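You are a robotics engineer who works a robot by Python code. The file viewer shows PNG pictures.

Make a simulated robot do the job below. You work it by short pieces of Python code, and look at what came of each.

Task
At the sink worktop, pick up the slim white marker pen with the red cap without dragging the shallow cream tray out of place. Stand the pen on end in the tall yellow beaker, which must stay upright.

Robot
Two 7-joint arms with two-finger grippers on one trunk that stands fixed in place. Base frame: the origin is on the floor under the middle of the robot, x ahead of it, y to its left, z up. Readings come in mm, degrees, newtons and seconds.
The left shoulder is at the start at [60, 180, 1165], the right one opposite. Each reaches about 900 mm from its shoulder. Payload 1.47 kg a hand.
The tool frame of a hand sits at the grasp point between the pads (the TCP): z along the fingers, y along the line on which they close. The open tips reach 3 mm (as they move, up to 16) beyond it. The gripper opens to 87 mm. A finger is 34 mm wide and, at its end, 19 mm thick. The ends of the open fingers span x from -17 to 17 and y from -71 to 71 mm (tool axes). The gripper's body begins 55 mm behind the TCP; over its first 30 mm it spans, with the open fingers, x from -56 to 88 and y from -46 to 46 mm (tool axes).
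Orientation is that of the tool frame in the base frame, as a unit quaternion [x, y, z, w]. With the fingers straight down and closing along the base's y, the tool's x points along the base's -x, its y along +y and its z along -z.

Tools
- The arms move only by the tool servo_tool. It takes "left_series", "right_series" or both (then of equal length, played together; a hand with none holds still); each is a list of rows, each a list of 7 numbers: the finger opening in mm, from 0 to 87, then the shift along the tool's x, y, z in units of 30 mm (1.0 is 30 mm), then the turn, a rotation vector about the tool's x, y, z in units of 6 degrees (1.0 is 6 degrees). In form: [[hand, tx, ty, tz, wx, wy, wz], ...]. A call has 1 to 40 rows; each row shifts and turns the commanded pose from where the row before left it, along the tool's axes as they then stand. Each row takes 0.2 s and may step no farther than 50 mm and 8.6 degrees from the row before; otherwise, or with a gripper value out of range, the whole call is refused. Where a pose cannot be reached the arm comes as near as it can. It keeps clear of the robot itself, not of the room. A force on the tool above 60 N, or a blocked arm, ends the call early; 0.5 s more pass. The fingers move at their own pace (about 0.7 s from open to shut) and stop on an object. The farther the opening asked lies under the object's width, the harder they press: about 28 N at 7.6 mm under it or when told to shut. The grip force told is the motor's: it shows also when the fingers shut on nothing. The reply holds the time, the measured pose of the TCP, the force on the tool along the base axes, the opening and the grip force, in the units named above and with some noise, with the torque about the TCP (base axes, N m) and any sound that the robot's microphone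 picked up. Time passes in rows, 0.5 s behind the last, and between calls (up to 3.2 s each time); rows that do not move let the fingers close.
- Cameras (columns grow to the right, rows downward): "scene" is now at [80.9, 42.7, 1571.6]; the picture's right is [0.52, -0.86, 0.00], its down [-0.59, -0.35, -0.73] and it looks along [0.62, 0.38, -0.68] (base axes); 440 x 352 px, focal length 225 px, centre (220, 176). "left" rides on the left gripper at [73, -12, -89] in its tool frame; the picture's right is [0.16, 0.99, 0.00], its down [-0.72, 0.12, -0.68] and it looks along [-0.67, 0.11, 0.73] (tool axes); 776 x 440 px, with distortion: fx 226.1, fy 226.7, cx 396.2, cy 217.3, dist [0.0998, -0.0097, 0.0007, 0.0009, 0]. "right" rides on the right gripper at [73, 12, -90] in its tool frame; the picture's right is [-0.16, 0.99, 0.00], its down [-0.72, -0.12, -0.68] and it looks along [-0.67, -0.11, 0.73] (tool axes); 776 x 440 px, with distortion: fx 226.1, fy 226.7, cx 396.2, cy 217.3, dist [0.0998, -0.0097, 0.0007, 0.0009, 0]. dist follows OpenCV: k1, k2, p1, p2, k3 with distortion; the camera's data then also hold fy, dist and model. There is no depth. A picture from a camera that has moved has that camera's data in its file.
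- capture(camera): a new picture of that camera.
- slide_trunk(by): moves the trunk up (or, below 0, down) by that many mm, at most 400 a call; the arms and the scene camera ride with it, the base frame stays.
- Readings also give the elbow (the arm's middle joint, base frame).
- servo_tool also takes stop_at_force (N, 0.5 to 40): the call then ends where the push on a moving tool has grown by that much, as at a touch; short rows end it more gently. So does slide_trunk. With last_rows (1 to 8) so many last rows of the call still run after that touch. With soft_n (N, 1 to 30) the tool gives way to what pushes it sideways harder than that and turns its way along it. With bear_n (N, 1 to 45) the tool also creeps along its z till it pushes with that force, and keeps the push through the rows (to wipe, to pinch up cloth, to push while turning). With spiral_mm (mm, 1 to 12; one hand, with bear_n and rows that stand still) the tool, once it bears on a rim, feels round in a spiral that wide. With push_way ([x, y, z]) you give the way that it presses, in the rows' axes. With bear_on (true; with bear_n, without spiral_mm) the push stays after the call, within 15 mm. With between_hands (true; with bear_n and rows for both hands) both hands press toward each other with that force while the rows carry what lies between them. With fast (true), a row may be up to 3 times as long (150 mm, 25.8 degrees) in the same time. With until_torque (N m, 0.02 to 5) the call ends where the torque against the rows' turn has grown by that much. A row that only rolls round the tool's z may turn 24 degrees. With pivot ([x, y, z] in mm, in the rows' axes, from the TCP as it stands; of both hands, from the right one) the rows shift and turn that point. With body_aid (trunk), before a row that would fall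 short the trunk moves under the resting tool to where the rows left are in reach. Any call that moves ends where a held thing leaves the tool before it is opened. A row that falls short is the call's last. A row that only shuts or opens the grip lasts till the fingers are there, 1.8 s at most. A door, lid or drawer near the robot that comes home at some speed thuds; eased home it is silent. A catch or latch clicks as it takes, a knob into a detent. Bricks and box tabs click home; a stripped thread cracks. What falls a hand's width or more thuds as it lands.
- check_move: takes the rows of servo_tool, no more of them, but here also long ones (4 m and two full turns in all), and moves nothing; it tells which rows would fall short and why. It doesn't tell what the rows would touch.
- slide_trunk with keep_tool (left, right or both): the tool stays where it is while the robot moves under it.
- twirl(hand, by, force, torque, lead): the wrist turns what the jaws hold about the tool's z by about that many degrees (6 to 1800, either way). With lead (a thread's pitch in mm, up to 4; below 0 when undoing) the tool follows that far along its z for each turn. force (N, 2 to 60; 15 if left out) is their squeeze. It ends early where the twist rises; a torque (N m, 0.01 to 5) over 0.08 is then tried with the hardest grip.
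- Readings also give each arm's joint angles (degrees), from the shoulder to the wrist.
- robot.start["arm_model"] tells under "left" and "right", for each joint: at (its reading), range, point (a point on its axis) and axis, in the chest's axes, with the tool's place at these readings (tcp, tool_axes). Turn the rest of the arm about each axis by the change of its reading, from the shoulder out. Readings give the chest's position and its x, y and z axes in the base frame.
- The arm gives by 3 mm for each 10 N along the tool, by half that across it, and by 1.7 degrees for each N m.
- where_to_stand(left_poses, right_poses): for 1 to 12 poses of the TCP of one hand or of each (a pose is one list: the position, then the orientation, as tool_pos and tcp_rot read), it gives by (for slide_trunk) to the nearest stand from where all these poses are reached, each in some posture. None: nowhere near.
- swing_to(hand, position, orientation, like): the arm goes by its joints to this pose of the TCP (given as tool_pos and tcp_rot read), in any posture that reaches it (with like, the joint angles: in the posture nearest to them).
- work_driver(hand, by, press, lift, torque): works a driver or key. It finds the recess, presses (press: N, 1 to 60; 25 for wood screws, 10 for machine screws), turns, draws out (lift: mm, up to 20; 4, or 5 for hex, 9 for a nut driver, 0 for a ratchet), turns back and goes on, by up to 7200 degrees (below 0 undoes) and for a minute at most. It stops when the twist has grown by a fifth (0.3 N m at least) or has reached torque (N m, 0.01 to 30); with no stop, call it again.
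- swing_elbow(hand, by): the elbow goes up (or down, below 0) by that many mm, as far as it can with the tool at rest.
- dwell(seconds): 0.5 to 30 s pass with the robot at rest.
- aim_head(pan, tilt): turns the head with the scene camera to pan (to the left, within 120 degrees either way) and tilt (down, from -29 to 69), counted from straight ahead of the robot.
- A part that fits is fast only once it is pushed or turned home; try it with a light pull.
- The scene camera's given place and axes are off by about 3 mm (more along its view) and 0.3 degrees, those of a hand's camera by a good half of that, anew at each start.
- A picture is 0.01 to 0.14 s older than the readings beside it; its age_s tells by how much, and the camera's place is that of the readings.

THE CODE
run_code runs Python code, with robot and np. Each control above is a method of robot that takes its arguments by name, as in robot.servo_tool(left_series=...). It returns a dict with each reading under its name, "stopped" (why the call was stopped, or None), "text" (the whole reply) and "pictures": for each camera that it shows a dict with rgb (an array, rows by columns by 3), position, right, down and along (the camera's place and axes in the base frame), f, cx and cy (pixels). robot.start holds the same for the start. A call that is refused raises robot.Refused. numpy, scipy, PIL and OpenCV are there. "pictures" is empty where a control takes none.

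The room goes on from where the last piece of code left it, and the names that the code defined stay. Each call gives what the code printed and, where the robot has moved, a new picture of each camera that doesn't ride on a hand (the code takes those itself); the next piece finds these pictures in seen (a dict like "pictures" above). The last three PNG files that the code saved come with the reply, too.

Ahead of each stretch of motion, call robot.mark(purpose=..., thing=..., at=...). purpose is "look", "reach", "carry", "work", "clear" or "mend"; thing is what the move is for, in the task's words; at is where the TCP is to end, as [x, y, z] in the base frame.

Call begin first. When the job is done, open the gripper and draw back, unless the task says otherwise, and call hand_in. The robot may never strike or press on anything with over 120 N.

Request:
begin()

```text
The code runs in /workdir/runs/start0.
clock: 0.0
left_tool_pos: [414.3, 324.9, 1205.7]
left_tcp_rot: [0.0, 1.0, 0.0, 0.0]
left_ft_force: [-0.2, 0.0, -0.4]
left_moment: [0.0, 0.02, -0.02]
left_grip_width: 86.8
left_finger_force: 0.0
left_joint angles: [10.0, -0.6, 1.1, 113.4, -21.8, 65.6, -0.1]
left_elbow: [95.4, 312.1, 1507.4]
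right_tool_pos: [458.7, -74.3, 1182.8]
right_tcp_rot: [0.0, 1.0, 0.0, 0.0]
right_ft_force: [0.5, 0.1, 0.5]
right_moment: [0.0, -0.03, 0.01]
right_grip_width: 86.7
right_finger_force: 0.1
right_joint angles: [-17.0, 17.5, 7.4, 110.2, -23.1, 63.0, 36.7]
right_elbow: [197.7, -250.6, 1497.9]
trunk travel left (down, up): [-164.0, 66.0]
chest position: [30.3, -0.0, 1165.3]
chest axes: [[1.0, 0.0002, 0.0], [-0.0002, 1.0, 0.0], [0.0, 0.0, 1.0]]
head pan, tilt: [31.0, 43.2]
at 0 s; pictures: scene
```

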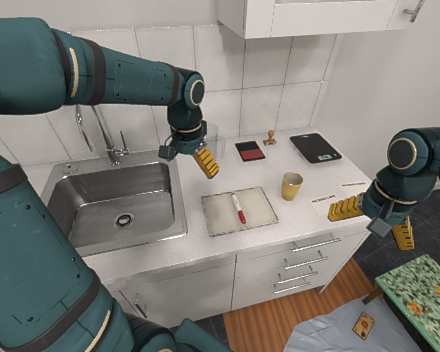

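```python
from PIL import Image
import cv2, json
print(robot.start.keys())
for k,v in robot.start.items():
    if k not in('pictures',): print(k, v)
P={}
for c in ['scene','left','right']:
    r=robot.capture(camera=c)
    p=r['pictures'][c]; P[c]=p
    print(c,{k:v for k,v in p.items() if k!='rgb'})
    im=Image.fromarray(p['rgb'])
    s=3 if c=='scene' else 2
    im.resize((im.width*s,im.height*s),Image.LANCZOS).save(f'{c}.png')
```

```text
dict_keys(['stopped', 'text', 'clock', 'left_tool_pos', 'left_tcp_rot', 'left_ft_force', 'left_moment', 'left_grip_width', 'left_finger_force', 'left_joint angles', 'left_elbow', 'right_tool_pos', 'right_tcp_rot', 'right_ft_force', 'right_moment', 'right_grip_width', 'right_finger_force', 'right_joint angles', 'right_elbow', 'trunk travel left (down, up)', 'chest position', 'chest axes', 'head pan, tilt', 'pictures', 'arm_model'])
stopped None
text clock: 0.0
left_tool_pos: [414.3, 324.9, 1205.7]
left_tcp_rot: [0.0, 1.0, 0.0, 0.0]
left_ft_force: [-0.2, 0.0, -0.4]
left_moment: [0.0, 0.02, -0.02]
left_grip_width: 86.8
left_finger_force: 0.0
left_joint angles: [10.0, -0.6, 1.1, 113.4, -21.8, 65.6, -0.1]
left_elbow: [95.4, 312.1, 1507.4]
right_tool_pos: [458.7, -74.3, 1182.8]
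right_tcp_rot: [0.0, 1.0, 0.0, 0.0]
right_ft_force: [0.5, 0.1, 0.5]
right_moment: [0.0, -0.03, 0.01]
right_grip_width: 86.7
right_finger_force: 0.1
right_joint angles: [-17.0, 17.5, 7.4, 110.2, -23.1, 63.0, 36.7]
right_elbow: [197.7, -250.6, 1497.9]
trunk travel left (down, up): [-164.0, 66.0]
chest position: [30.3, -0.0, 1165.3]
chest axes: [[1.0, 0.0002, 0.0], [-0.0002, 1.0, 0.0], [0.0, 0.0, 1.0]]
head pan, tilt: [31.0, 43.2]
clock 0.0
left_tool_pos [414.3, 324.9, 1205.7]
left_tcp_rot [0.0, 1.0, 0.0, 0.0]
left_ft_force [-0.2, 0.0, -0.4]
left_moment [0.0, 0.02, -0.02]
left_grip_width 86.8
left_finger_force 0.0
left_joint angles [10.0, -0.6, 1.1, 113.4, -21.8, 65.6, -0.1]
left_elbow [95.4, 312.1, 1507.4]
right_tool_pos [458.7, -74.3, 1182.8]
right_tcp_rot [0.0, 1.0, 0.0, 0.0]
right_ft_force [0.5, 0.1, 0.5]
right_moment [0.0, -0.03, 0.01]
right_grip_width 86.7
right_finger_force 0.1
right_joint angles [-17.0, 17.5, 7.4, 110.2, -23.1, 63.0, 36.7]
right_elbow [197.7, -250.6, 1497.9]
trunk travel left (down, up) [-164.0, 66.0]
chest position [30.3, -0.0, 1165.3]
chest axes [[1.0, 0.0002, 0.0], [-0.0002, 1.0, 0.0], [0.0, 0.0, 1.0]]
head pan, tilt [31.0, 43.2]
arm_model {'left': {'at': [10.05, -0.59, 1.09, 113.41, -21.83, 65.58, -0.11], 'range': [[-129.0, 129.0], [-84.0, 118.0], [-147.0, 147.0], [2.0, 147.0], [-164.0, 164.0], [-115.0, 115.0], [-172.0, 172.0]], 'point': [[30.0, 122.9, -155.6], [30.0, 179.7, 0.0], [28.9, 217.0, 102.7], [63.4, 309.5, 340.5], [175.7, 323.7, 327.8], [383.7, 324.1, 233.3], [383.7, 324.1, 163.3]], 'axis': [[0.0, 0.3429, 0.9394], [-0.1744, 0.925, -0.3376], [0.0101, -0.3412, -0.9399], [-0.1557, 0.928, -0.3385], [-0.9105, -0.0018, 0.4135], [-0.002, 1.0, 0.0], [0.0001, 0.0, 1.0]], 'slides': [False, False, False, False, False, False, False], 'tcp': [383.7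, 324.1, 40.9], 'tool_axes': [[-1.0, -0.0001, 0.0001], [-0.0001, 1.0, 0.0], [-0.0001, 0.0, -1.0]]}, 'right': {'at': [-17.0, 17.51, 7.36, 110.16, -23.06, 63.0, 36.66], 'range': [[-129.0, 129.0], [-84.0, 118.0], [-147.0, 147.0], [2.0, 147.0], [-164.0, 164.0], [-115.0, 115.0], [-172.0, 172.0]], 'point': [[30.0, -122.9, -155.6], [30.0, -179.7, 0.0], [61.4, -206.4, 101.1], [167.3, -250.7, 331.7], [265.5, -195.9, 313.6], [428.8, -74.4, 209.9], [428.8, -74.3, 139.9]], 'axis': [[0.0, 0.3429, -0.9394], [-0.2924, 0.8983, 0.3279], [0.2878, -0.2443, 0.926], [-0.4068, 0.8441, 0.3492], [0.7147, 0.5322, -0.4539], [-0.5972, 0.8021, 0.0001], [0.0, 0.0001, -1.0]], 'slides': [False, False, False, False, False, False, False], 'tcp': [428.8, -74.3, 17.5], 'tool_axes': [[-1.0, -0.0002, 0.0], [-0.0002, 1.0, 0.0001], [0.0, 0.0001, -1.0]]}}
scene {'position': array([  80.9,   42.7, 1571.6]), 'right': array([ 0.5159, -0.8566,  0.    ]), 'down': array([-0.5864, -0.3532, -0.7289]), 'along': array([ 0.6244,  0.3761, -0.6846]), 'f': 224.9, 'cx': 220.0, 'cy': 176.0, 'age_s': 0.03}
left {'position': array([ 338.8,  312.1, 1294.4]), 'right': array([-0.1595,  0.9872,  0.0017]), 'down': array([0.7232, 0.1157, 0.681 ]), 'along': array([ 0.672 ,  0.1098, -0.7324]), 'f': 226.1, 'cx': 396.2, 'cy': 217.3, 'fy': 226.7, 'dist': array([ 0.0998, -0.0097,  0.0007,  0.0009,  0.    ]), 'model': 'radial', 'age_s': 0.045}
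right {'position': array([ 386.1,  -62.8, 1273.2]), 'right': array([0.1574, 0.9875, 0.002 ]), 'down': array([ 0.7237, -0.1168,  0.6803]), 'along': array([ 0.672 , -0.1056, -0.7329]), 'f': 226.1, 'cx': 396.2, 'cy': 217.3, 'fy': 226.7, 'dist': array([ 0.0998, -0.0097,  0.0007,  0.0009,  0.    ]), 'model': 'radial', 'age_s': 0.054}
at 0 s; pictures: scene.png, left.png, right.png
```

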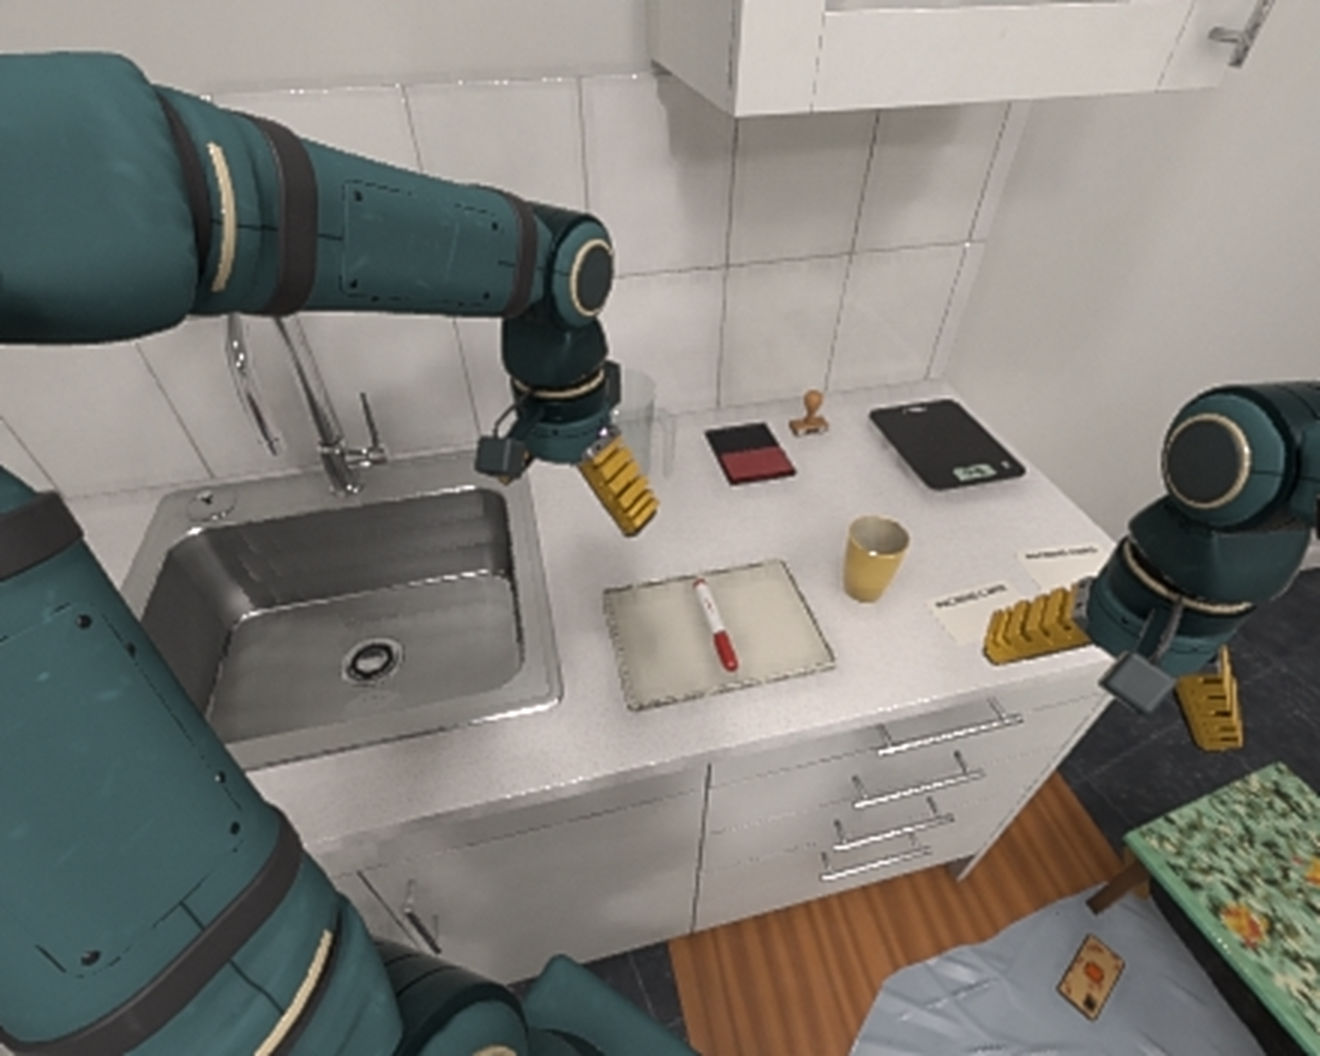

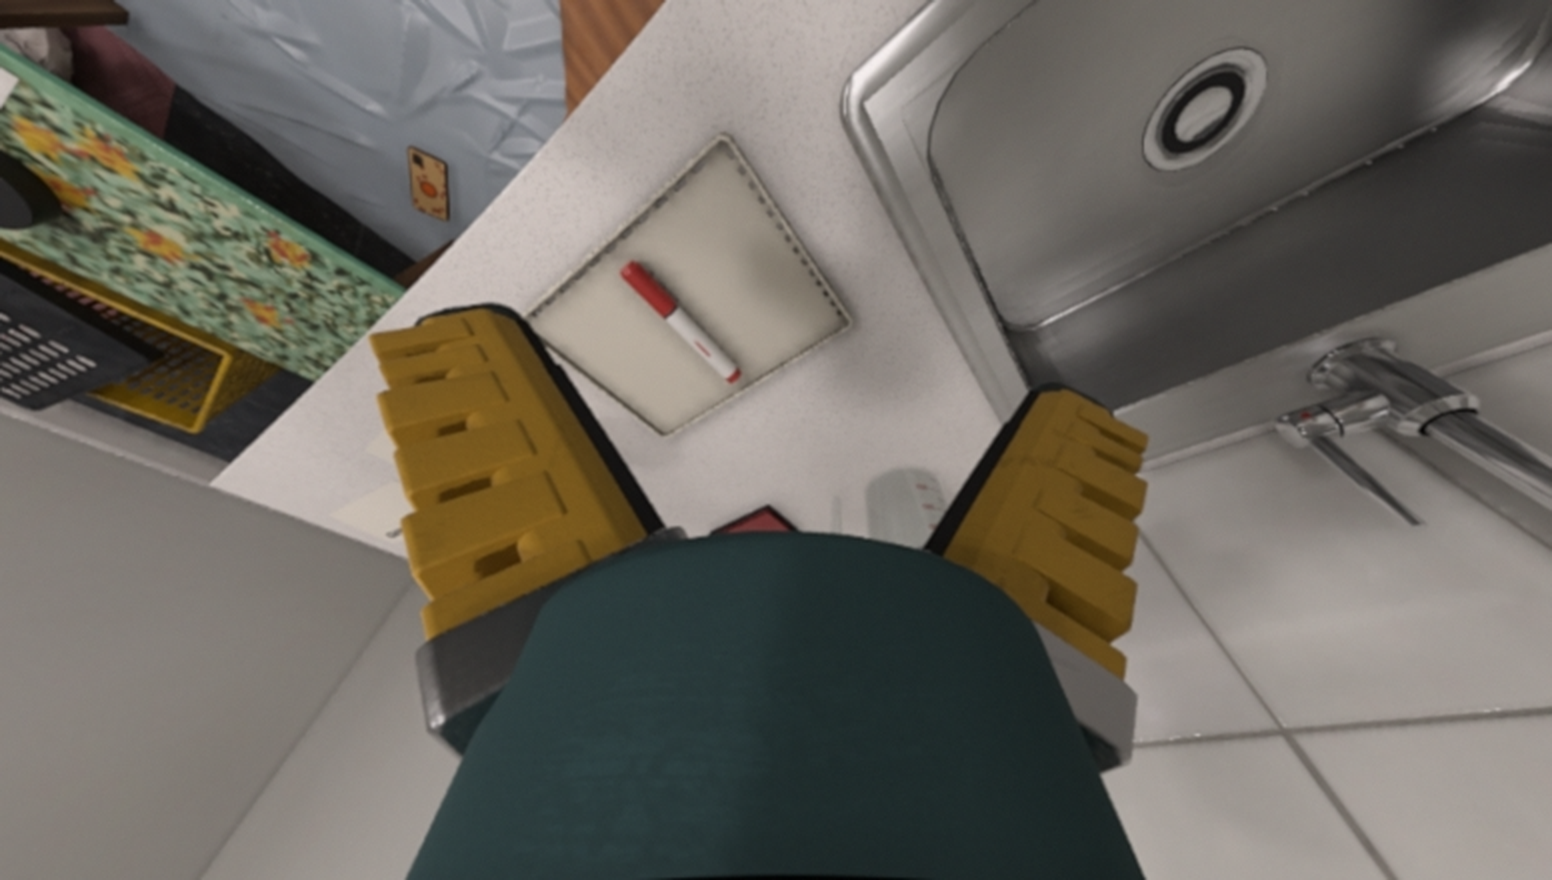

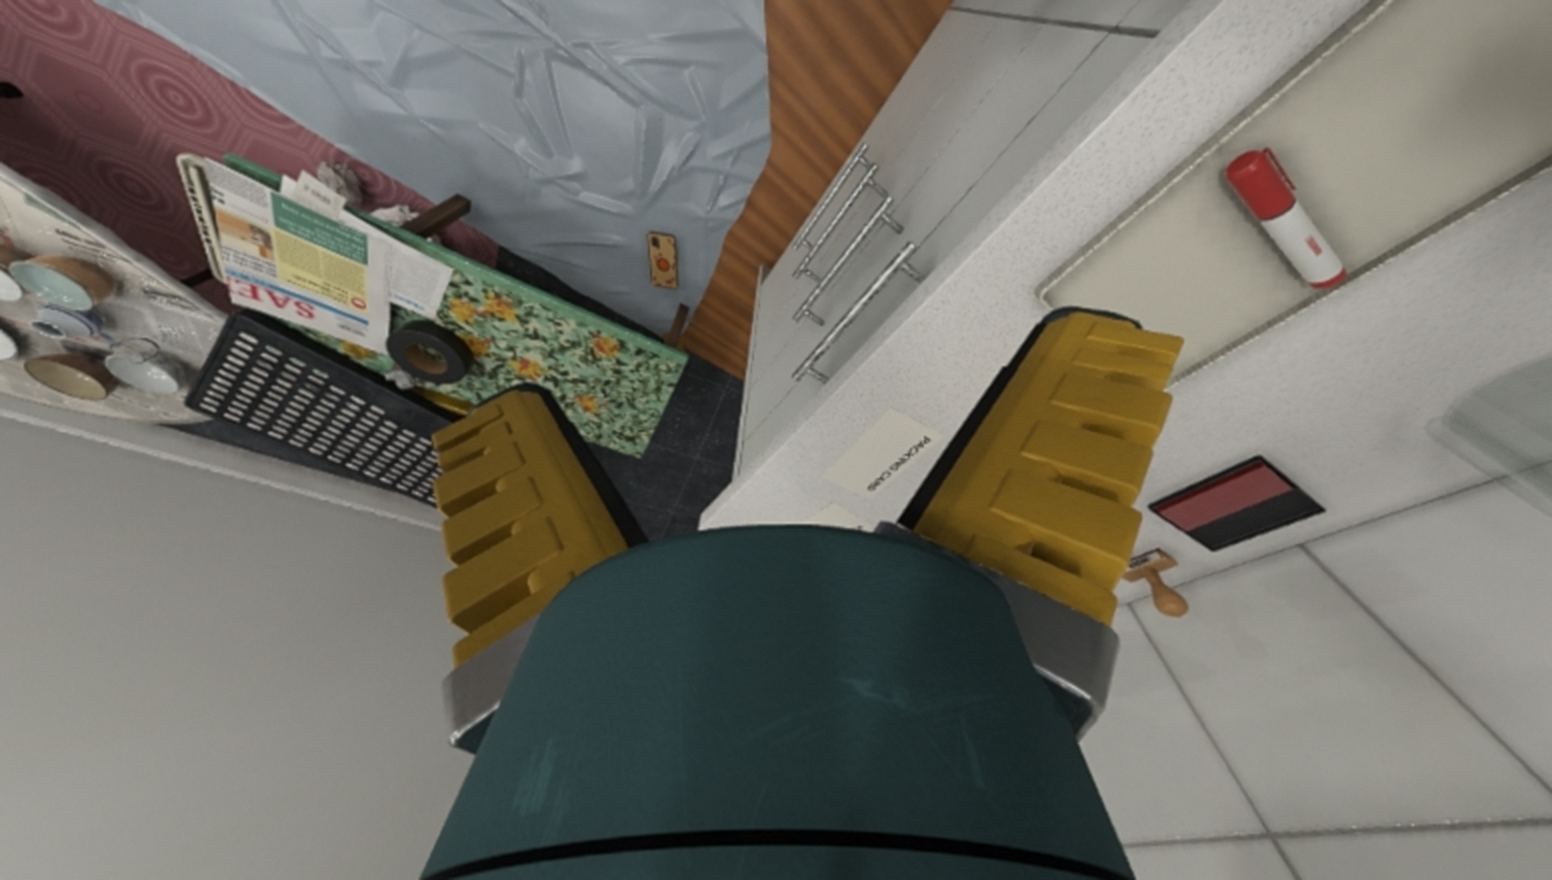

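```python
from scipy.spatial.transform import Rotation as Rot
def ray(p,u,v):
    if 'dist' in p:
        K=np.array([[p['f'],0,p['cx']],[0,p['fy'],p['cy']],[0,0,1]])
        x,y=cv2.undistortPointsIter(np.array([[[u,v]]],float),K,np.array(p['dist']),None,None,(3,100,1e-9))[0,0]
    else:
        x=(u-p['cx'])/p['f']; y=(v-p['cy'])/p['f']
    d=x*p['right']+y*p['down']+p['along']
    return np.array(p['position'],float), d/np.linalg.norm(d)
def proj(p,X):
    X=np.atleast_2d(np.array(X,float))-p['position']
    c=np.stack([X@p['right'],X@p['down'],X@p['along']],1)
    if 'dist' in p:
        K=np.array([[p['f'],0,p['cx']],[0,p['fy'],p['cy']],[0,0,1]])
        return cv2.projectPoints(c,np.zeros(3),np.zeros(3),K,np.array(p['dist']))[0][:,0]
    return np.stack([p['cx']+p['f']*c[:,0]/c[:,2],p['cy']+p['f']*c[:,1]/c[:,2]],1)
def tri(*obs):
    A=np.zeros((3,3));b=np.zeros(3);rs=[]
    for p,u,v in obs:
        o,d=ray(p,u,v);M=np.eye(3)-np.outer(d,d);A+=M;b+=M@o;rs.append((o,M))
    X=np.linalg.solve(A,b)
    return X.round(1),[round(float(np.linalg.norm(M@(X-o))),1) for o,M in rs]
def onz(p,u,v,z):
    o,d=ray(p,u,v);return o+d*(z-o[2])/d[2]
def crop(p,u0,v0,u1,v1,s,name,pts=None,grid=10):
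    im=Image.fromarray(p['rgb'][v0:v1,u0:u1]).resize(((u1-u0)*s,(v1-v0)*s),Image.BICUBIC)
    a=np.array(im)
    if grid:
        for u in range((u0//grid+1)*grid,u1,grid):
            x=int((u-u0+.5)*s);cv2.line(a,(x,0),(x,8),(0,0,255),1);cv2.putText(a,str(u),(x-12,22),0,0.4,(0,0,255),1)
        for v in range((v0//grid+1)*grid,v1,grid):
            y=int((v-v0+.5)*s);cv2.line(a,(0,y),(8,y),(0,0,255),1);cv2.putText(a,str(v),(10,y+4),0,0.4,(0,0,255),1)
    if pts is not None:
        for u,v in pts:
            cv2.circle(a,(int((u-u0+.5)*s),int((v-v0+.5)*s)),2,(0,255,0),-1)
    Image.fromarray(a).save(name)
crop(P['scene'],190,160,320,245,10,'a.png')
crop(P['left'],250,55,440,230,6,'b.png')
crop(P['right'],560,40,720,200,6,'c.png')
```

```text
at 0 s; pictures: a.png, b.png, c.png
```

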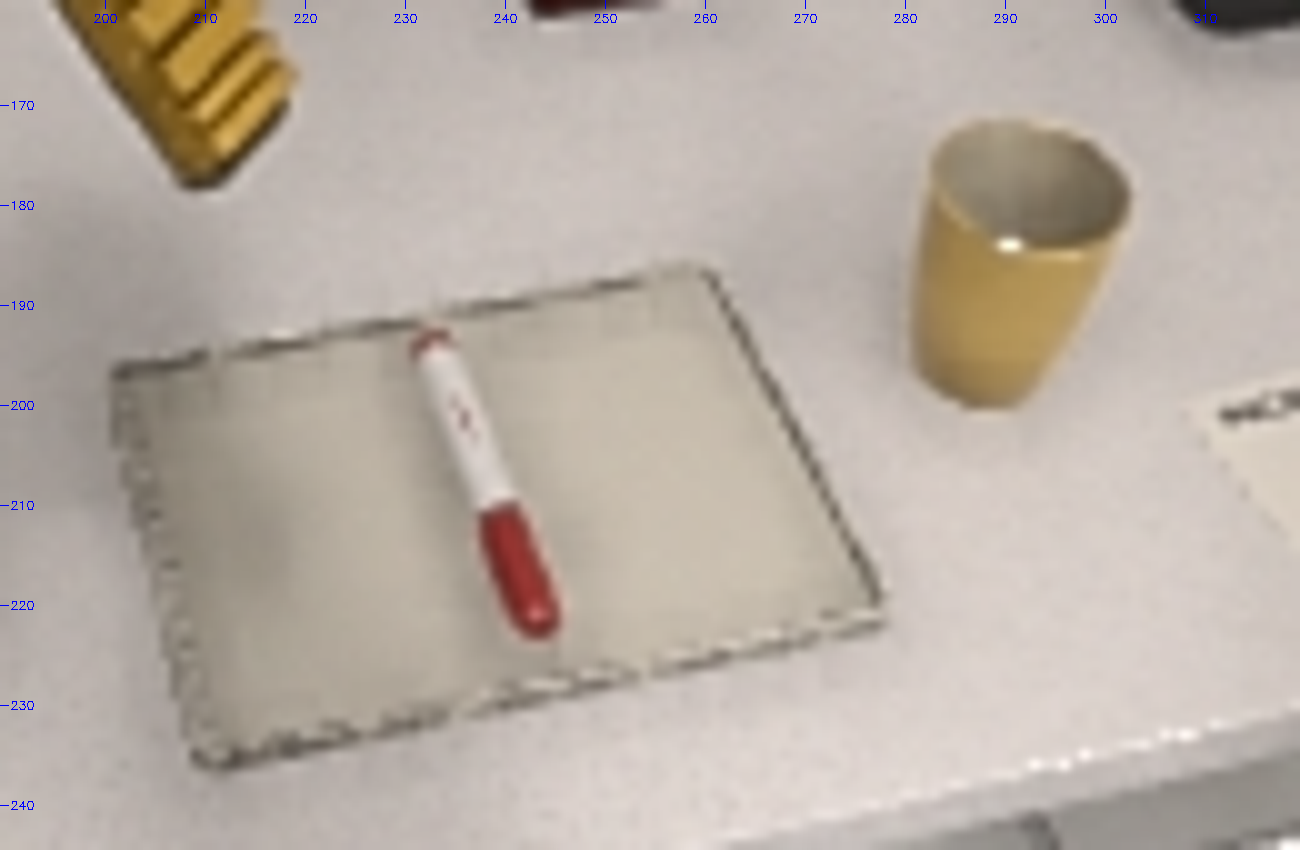

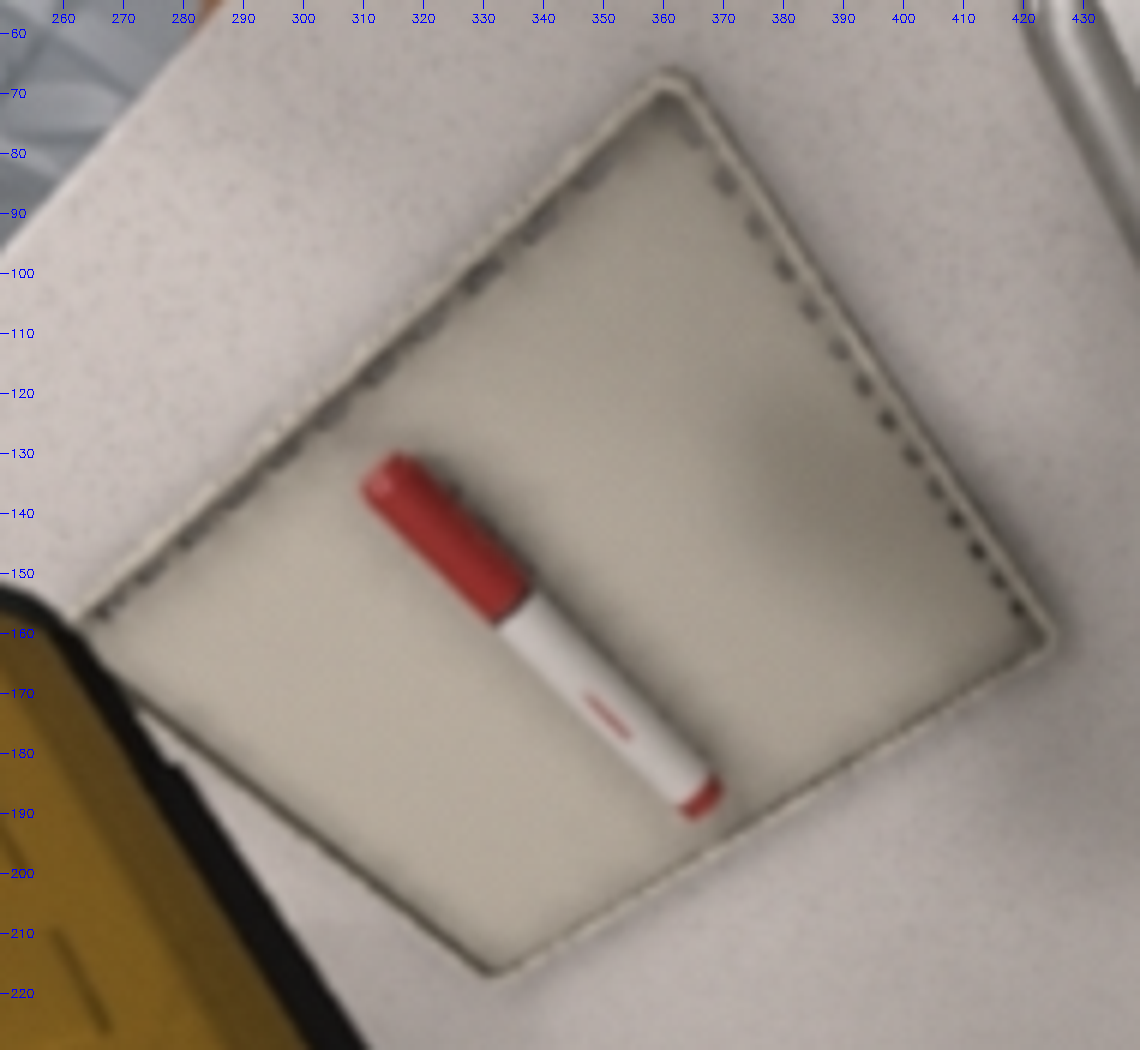

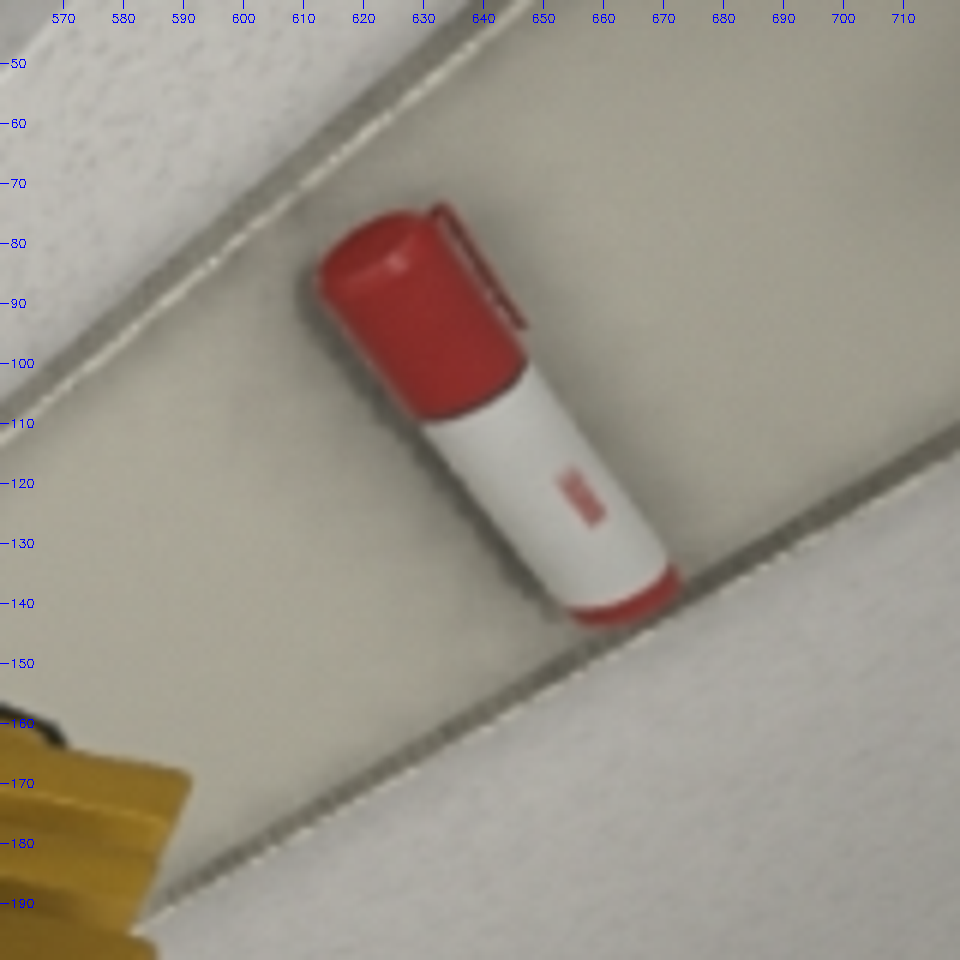

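```python
S,L,R=P['scene'],P['left'],P['right']
print('cap end',tri((S,243.3,221.7),(L,313,133.3),(R,622,81)))
print('cap/white',tri((S,239.3,210.5),(L,335,155.5),(R,638,103)))
print('butt',tri((S,232.3,193.3),(L,367.2,188.3),(R,664,138.5)))
print('label',tri((S,235.7,201),(L,351,174),(R,656.4,122.3)))
print('tray near-left',tri((S,209.7,236),(L,361.5,67)))
print('tray far-left',tri((S,200.8,196.3),(L,425,161.5)))
print('tray far-right',tri((S,260,186),(L,331.5,217.5)))
print('tray near-right',tri((S,278,221),(R,520,147)))
print('pad red corner',tri((S,731/3-.33,484/3-.33),(L,768/2-.25,506/2-.25),(R,1260/2-.25,456/2-.25)))
print('pad red corner2',tri((S,796/3-.33,475/3-.33),(R,1149/2-.25,509/2-.25)))
print('pad blk corner',tri((S,706/3-.33,430/3-.33),(R,1325/2-.25,510/2-.25)))
print('pad blk corner2',tri((S,765/3-.33,422/3-.33),(R,1213/2-.25,550/2-.25)))
print('card corner',tri((S,956/3-.33,644/3-.33),(R,891/2-.25,409/2-.25)))
print('drain',tri((S,373/3-.33,660/3-.33),(L,1204/2-.25,109/2-.25)))
```

```text
cap end (array([515.2, 206.5, 926.7]), [3.6, 2.3, 2.7])
cap/white (array([548.8, 239.8, 927. ]), [3.8, 2.4, 2.3])
butt (array([609.8, 300.9, 926.4]), [4.7, 3.1, 2.5])
label (array([576.8, 269.2, 934.1]), [4.0, 2.7, 2.4])
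tray near-left (array([411.2, 278.5, 922.8]), [2.6, 2.6])
tray far-left (array([525.3, 393.6, 940.3]), [0.7, 0.7])
tray far-right (array([694.3, 227.8, 933. ]), [0.9, 0.9])
tray near-right (array([592.8, 110.8, 910.4]), [1.9, 1.9])
pad red corner (array([817.1, 358.5, 917.8]), [3.4, 2.2, 1.4])
pad red corner2 (array([899.4, 287.8, 913.1]), [2.6, 2.6])
pad blk corner (array([922.6, 462.1, 917.7]), [0.9, 0.9])
pad blk corner2 (array([1001.1,  389.3,  914.3]), [0.3, 0.3])
card corner (array([714.5,  -6.5, 890.1]), [1.2, 1.2])
drain (array([368.9, 706.5, 752.6]), [2.8, 2.8])
at 0 s; pictures: none, as the robot has not moved
```

```python
def cap_avg(c,n=4):
    ps=[robot.capture(camera=c)['pictures'][c] for i in range(n)]
    p=dict(ps[-1]);p['rgb']=np.mean([q['rgb'].astype(float) for q in ps],0).round().astype(np.uint8)
    for k in('position','right','down','along'): p[k]=np.mean([q[k] for q in ps],0)
    return p
S=cap_avg('scene',6);L=cap_avg('left');R=cap_avg('right')
S0,L0,R0=S,L,R
print('cap end',tri((L,313,133.3),(R,622,81)))
print('cap/white',tri((L,335,155.5),(R,638,103)))
print('butt',tri((L,367.2,188.3),(R,664,138.5)))
X,_=tri((L,351,174),(R,656.4,122.3));print('label',X,_,proj(S,X))
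X,_=tri((L,768/2-.25,506/2-.25),(R,1260/2-.25,456/2-.25));print('pad',X,_,proj(S,X),(731/3-.33,484/3-.33))
crop(S,270,160,315,210,20,'a.png',grid=5)
crop(S,150,0,440,190,5,'b.png',grid=20)
for z in(910,915,920):
    print(z,onz(S,287.3,195,z),[onz(S,292.3,178,z+h).round() for h in(80,90,100,110)])
```

```text
cap end (array([515.9, 204.4, 927. ]), [1.5, 1.5])
cap/white (array([549. , 237.7, 926.3]), [1.1, 1.1])
butt (array([609.9, 298.1, 926.1]), [1.1, 1.1])
label [577.2 266.8 934. ] [1.3, 1.3] [[237.34847855 201.60266833]]
pad [816.6 356.4 917.8] [0.4, 0.4] [[244.31951067 161.592793  ]] (243.33666666666664, 161.00333333333333)
910 [727.48091134 122.43512157 910.        ] [array([742., 125., 990.]), array([ 730.,  123., 1000.]), array([ 719.,  122., 1010.]), array([ 707.,  121., 1020.])]
915 [722.59441715 121.83252845 915.        ] [array([736., 124., 995.]), array([ 725.,  123., 1005.]), array([ 713.,  121., 1015.]), array([ 702.,  120., 1025.])]
920 [717.70792296 121.22993533 920.        ] [array([ 730.,  123., 1000.]), array([ 719.,  122., 1010.]), array([ 707.,  121., 1020.]), array([ 696.,  119., 1030.])]
at 0 s; pictures: a.png, b.png
```

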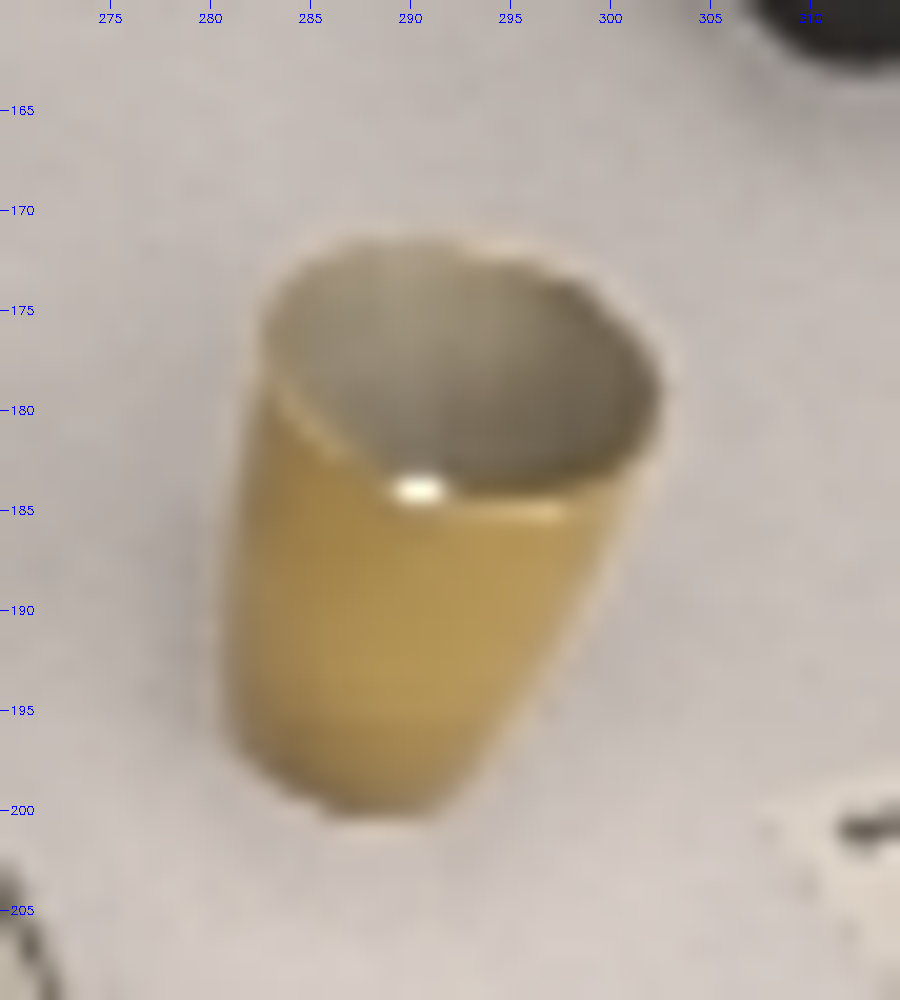

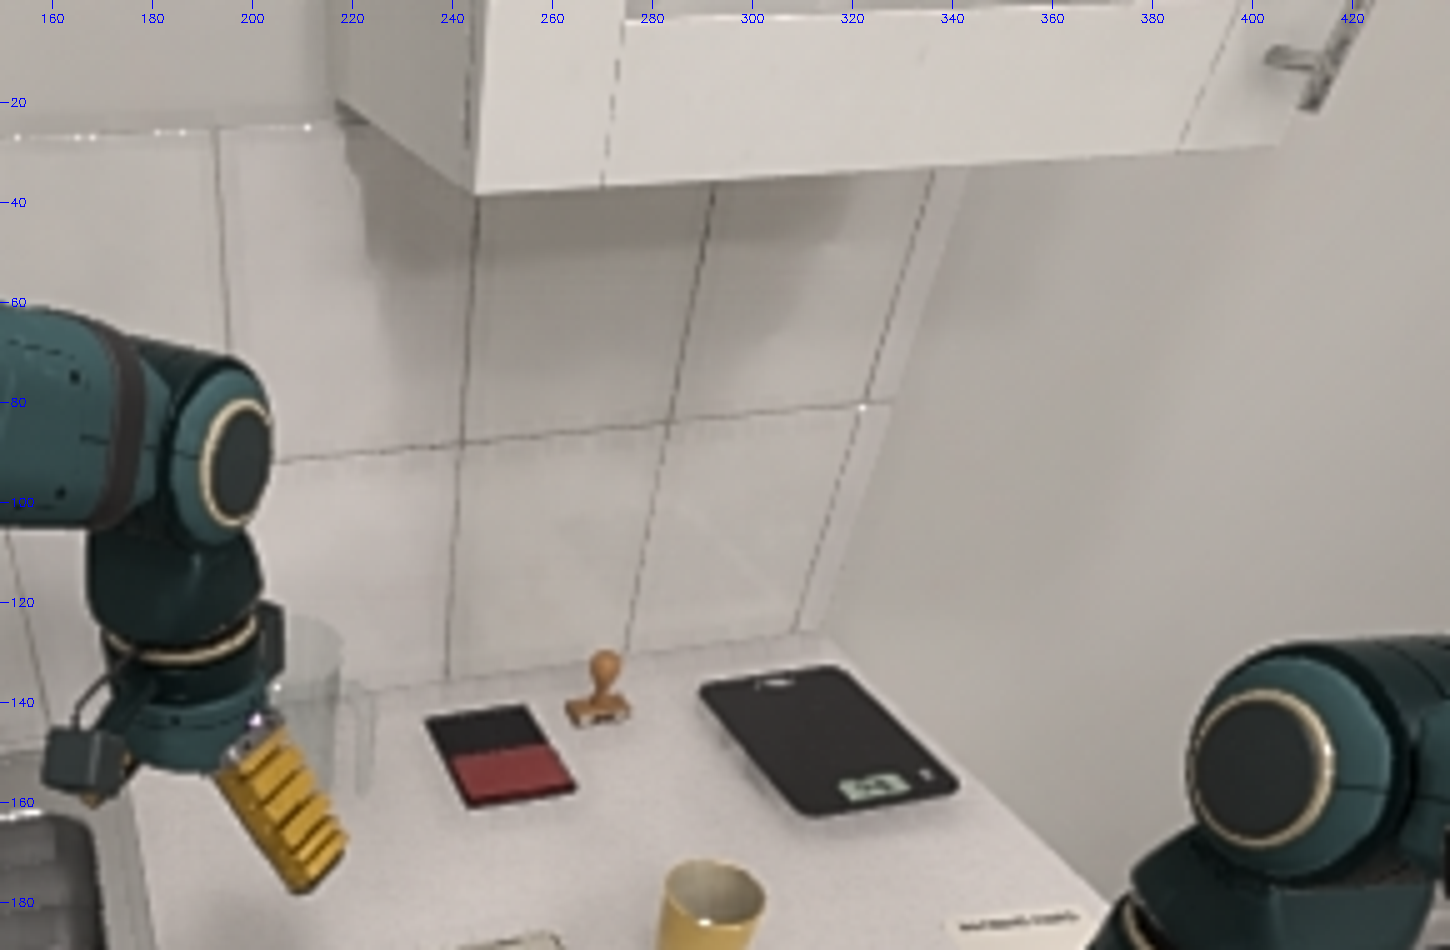

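```python
from scipy.spatial.transform import Slerp
from scipy.optimize import least_squares
UP=np.array([0,0,1.])
def Rtool(az,pitch):
    # tool z points to azimuth az, pitched down by pitch (90 = straight down, >90 leans back); y is level
    a=np.radians(az);p=np.radians(pitch);d=np.array([np.cos(a),np.sin(a),0])
    z=d*np.cos(p)-UP*np.sin(p);y=np.cross(UP,d);x=np.cross(y,z)
    return Rot.from_matrix(np.stack([x,y,z],1))
def rows_from(p0,R0_,poses,grips):
    rows=[];p=np.array(p0,float);Rr=R0_
    for (q,Q),g in zip(poses,grips):
        t=Rr.inv().apply(np.array(q)-p)/30;w=np.degrees((Rr.inv()*Q).as_rotvec())/6
        rows.append([float(g),*map(float,t),*map(float,w)]);p=np.array(q,float);Rr=Q
    return rows
def state(r): return np.array(r['left_tool_pos'],float),Rot.from_quat(r['left_tcp_rot'])
p0,Q0=state(robot.start)
print(Rtool(0,90).as_quat())
G=np.array([596,284.5,939.]);QG=Rtool(45,108)
B=np.array([723,118,1030.])
for az in(45,20,0,-20,-35,-50):
    QF=Rtool(az,18)
    poses=[(G+[10,10,70],QG),(G,QG),(G+[0,0,70],QG),((G+B)/2+[0,0,140],Slerp([0,1],Rot.concatenate([QG,QF]))(.5)),(B+[0,0,120],QF),(B,QF)]
    r=robot.check_move(left_series=rows_from(p0,Q0,poses,[50]*6))
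    print(az,r['text'])
# beaker view from candidate pre-grasp poses
camT=Q0.inv().apply(L0['position']-p0);camA={k:Q0.inv().apply(L0[k]) for k in('right','down','along')}
print(camT,camA)
def camat(p,Q):
    c=dict(L0);c['position']=p+Q.apply(camT)
    for k in camA:c[k]=Q.apply(camA[k])
    return c
for h in(50,70,100,130,160):
    c=camat(G+[0,0,h],QG);print(h,proj(c,[[723,118,1007],[723,118,912],[516,204,927],[610,298,926]]).round().tolist())
```

```text
[0.000000e+00 1.000000e+00 0.000000e+00 3.061617e-17]
45 every row is in reach
20 every row is in reach
0 every row is in reach
-20 every row is in reach
-35 every row is in reach
-50 every row is in reach
[ 75.5 -12.8 -88.7] {'right': array([ 0.1595,  0.9872, -0.0017]), 'down': array([-0.7232,  0.1157, -0.681 ]), 'along': array([-0.672 ,  0.1098,  0.7324])}
50 [[-327.0, 52.0], [44.0, 69.0], [424.0, -44.0], [389.0, 200.0]]
70 [[-269.0, 37.0], [86.0, 74.0], [419.0, -23.0], [388.0, 192.0]]
100 [[-106.0, 51.0], [132.0, 80.0], [413.0, -1.0], [388.0, 182.0]]
130 [[5.0, 64.0], [166.0, 84.0], [408.0, 15.0], [387.0, 175.0]]
160 [[76.0, 73.0], [192.0, 88.0], [405.0, 27.0], [387.0, 169.0]]
at 0 s; pictures: scene
```

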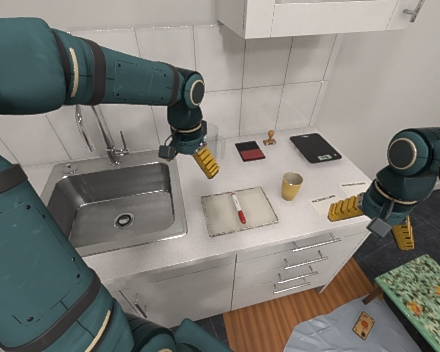

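```python
for p,az,pi in[((585,286,1065),40,104),((580,287,1060),38,103),((575,288,1060),36,102),((580,287,1070),38,104),((570,289,1050),35,102)]:
    c=camat(np.array(p,float),Rtool(az,pi))
    th=np.linspace(0,6.28,24);rim=np.stack([723+36*np.cos(th),118+36*np.sin(th),th*0+1007],1)
    u=proj(c,rim);print(p,az,pi,u.min(0).round(),u.max(0).round(),proj(c,[[723,118,912],[516,204,927],[610,298,926]]).round().tolist())
# jug and cabinet
print('jug base',onz(L0,905/2,495/2,912), onz(R0,1500/2,390/2,912))
w=onz(S0,239,135,912);print('wall foot',w,(w[0]+w[1])/2**.5)
o,d=ray(S0,218,21);t=((w[0]+w[1])-(o[0]+o[1]))/(d[0]+d[1]);cb=o+t*d;print('cab back',cb);print('cab front',onz(S0,244,38,cb[2]),onz(S0,405,28,cb[2]))
```

```text
(585, 286, 1065) 40 104 [-124.   16.] [ 87. 172.] [[154.0, 101.0], [387.0, 1.0], [382.0, 172.0]]
(580, 287, 1060) 38 103 [-136.   39.] [ 78. 189.] [[147.0, 110.0], [377.0, -1.0], [379.0, 174.0]]
(575, 288, 1060) 36 102 [-126.   65.] [ 81. 202.] [[147.0, 120.0], [367.0, 0.0], [376.0, 175.0]]
(580, 287, 1070) 38 104 [-97.  45.] [ 98. 185.] [[158.0, 113.0], [377.0, 8.0], [379.0, 174.0]]
(570, 289, 1050) 35 102 [-160.   82.] [ 61. 219.] [[136.0, 130.0], [357.0, 3.0], [373.0, 182.0]]
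jug base [772.46446847 531.74245972 912.        ] [762.78100069 506.1750908  912.        ]
wall foot [1007.30499252  482.80329912  912.        ] 1053.665677719296
cab back [ 928.36334984  561.7449418  1420.76691092]
cab front [ 741.36590952  361.35283492 1420.76691092] [1136.8326822   -28.02962308 1420.76691092]
at 0 s; pictures: none, as the robot has not moved
```

```python
def ease(n):
    t=np.arange(1,n+1)/n
    return 0.35*t+0.65*(3*t**2-2*t**3)
def bez(pts,s):
    pts=[np.array(p,float) for p in pts]
    while len(pts)>1: pts=[a*(1-s)+b*s for a,b in zip(pts[:-1],pts[1:])]
    return pts[0]
def sl(Qa,Qb,s): return Slerp([0,1],Rot.concatenate([Qa,Qb]))(float(np.clip(s,0,1)))
def brief(r):
    print({k:r[k] for k in('stopped','clock','left_tool_pos','left_tcp_rot','left_ft_force','left_moment','left_grip_width','left_finger_force','left_joint angles','left_elbow','chest position')})
W1=np.array([574,287,1092.]);Q1=Rtool(38,104)
ss=ease(9)
poses=[(bez([p0,[520,297,1180],W1],s),sl(Q0,Q1,s)) for s in ss]
rows=rows_from(p0,Q0,poses,87-(87-48)*ss)
print(np.round(rows,2))
robot.mark(purpose='reach',thing='slim white marker pen with the red cap',at=[596,285,939])
r=robot.servo_tool(left_series=rows);brief(r)
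L1=cap_avg('left');r1=r
Image.fromarray(L1['rgb']).resize((1552,880),Image.LANCZOS).save('left.png')
```

```text
[[ 8.461e+01 -4.200e-01 -1.100e-01  1.100e-01  5.000e-02  1.400e-01
  -3.900e-01]
 [ 8.077e+01 -6.500e-01 -2.000e-01  2.100e-01  8.000e-02  2.200e-01
  -6.200e-01]
 [ 7.588e+01 -7.700e-01 -2.800e-01  3.000e-01  1.000e-01  2.800e-01
  -7.900e-01]
 [ 7.036e+01 -8.000e-01 -3.500e-01  4.000e-01  1.100e-01  3.200e-01
  -8.900e-01]
 [ 6.464e+01 -7.500e-01 -3.800e-01  4.900e-01  1.100e-01  3.300e-01
  -9.200e-01]
 [ 5.912e+01 -6.600e-01 -3.800e-01  5.400e-01  1.100e-01  3.200e-01
  -8.900e-01]
 [ 5.423e+01 -5.400e-01 -3.400e-01  5.400e-01  1.000e-01  2.800e-01
  -7.900e-01]
 [ 5.039e+01 -4.000e-01 -2.700e-01  4.700e-01  8.000e-02  2.200e-01
  -6.200e-01]
 [ 4.800e+01 -2.400e-01 -1.700e-01  3.100e-01  5.000e-02  1.400e-01
  -3.900e-01]]
{'stopped': None, 'clock': 2.3, 'left_tool_pos': [574.0, 286.2, 1093.0], 'left_tcp_rot': [-0.323, 0.939, -0.041, -0.113], 'left_ft_force': [0.1, 0.0, 0.3], 'left_moment': [0.01, 0.03, 0.0], 'left_grip_width': 49.1, 'left_finger_force': 4.0, 'left_joint angles': [7.6, 35.4, -2.2, 81.9, -12.0, 72.1, 35.1], 'left_elbow': [298.7, 304.0, 1415.5], 'chest position': [30.2, -0.0, 1165.3]}
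at 2 s; pictures: scene, left.png
```

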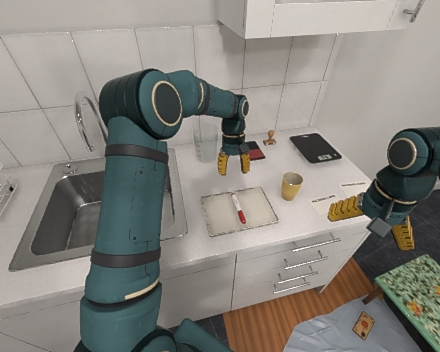

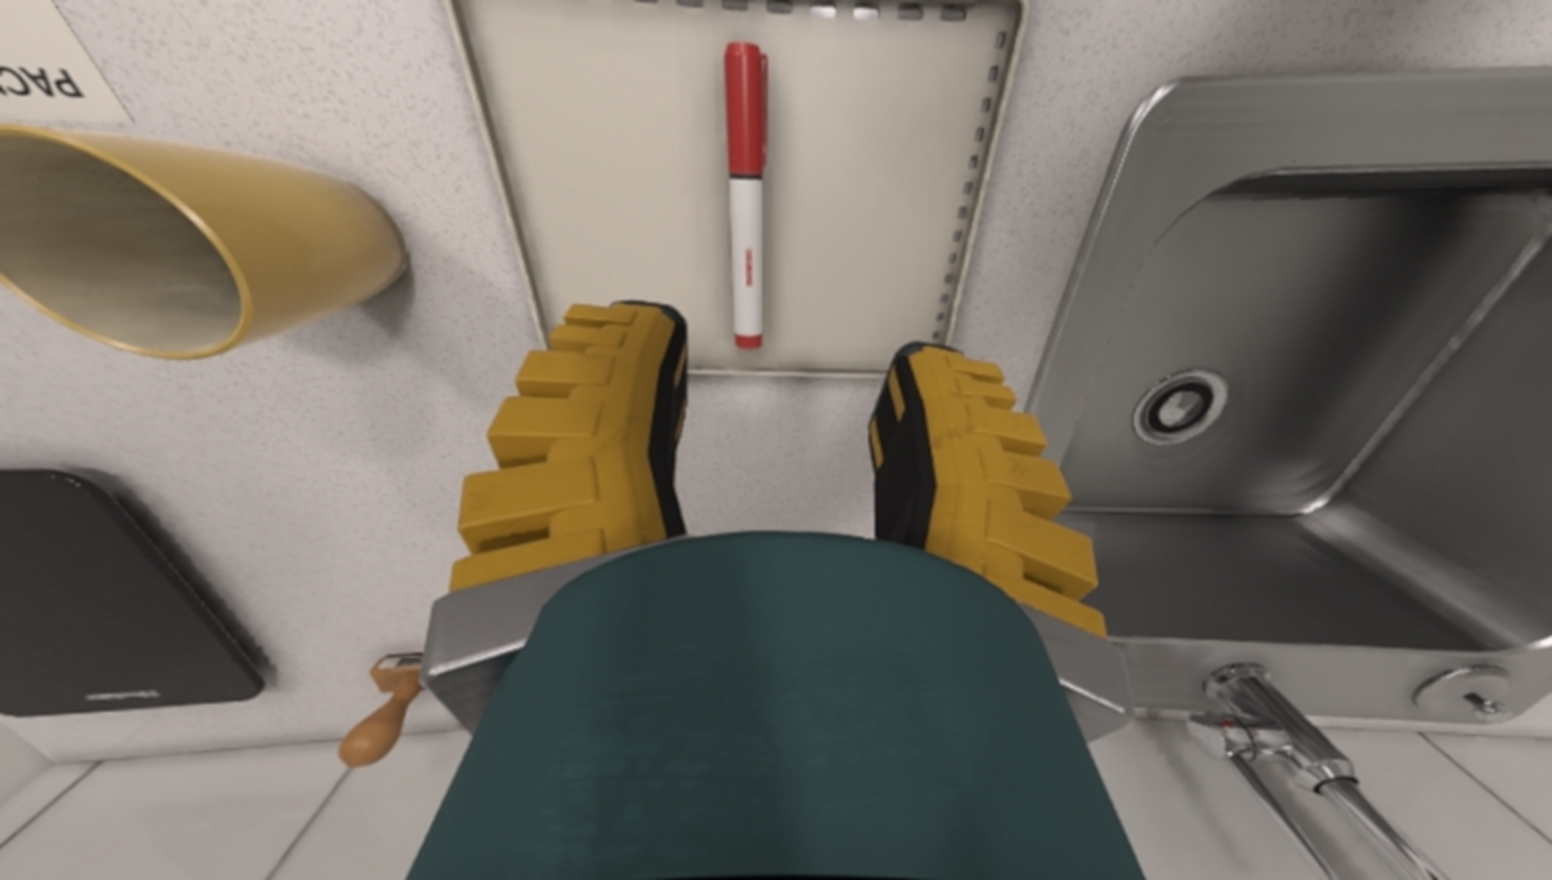

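```python
S1=cap_avg('scene',5)
crop(L1,320,10,440,200,6,'a.png')
crop(L1,0,40,220,200,6,'b.png')
crop(L0,295,115,385,205,10,'c.png')
```

```text
at 2 s; pictures: a.png, b.png, c.png
```

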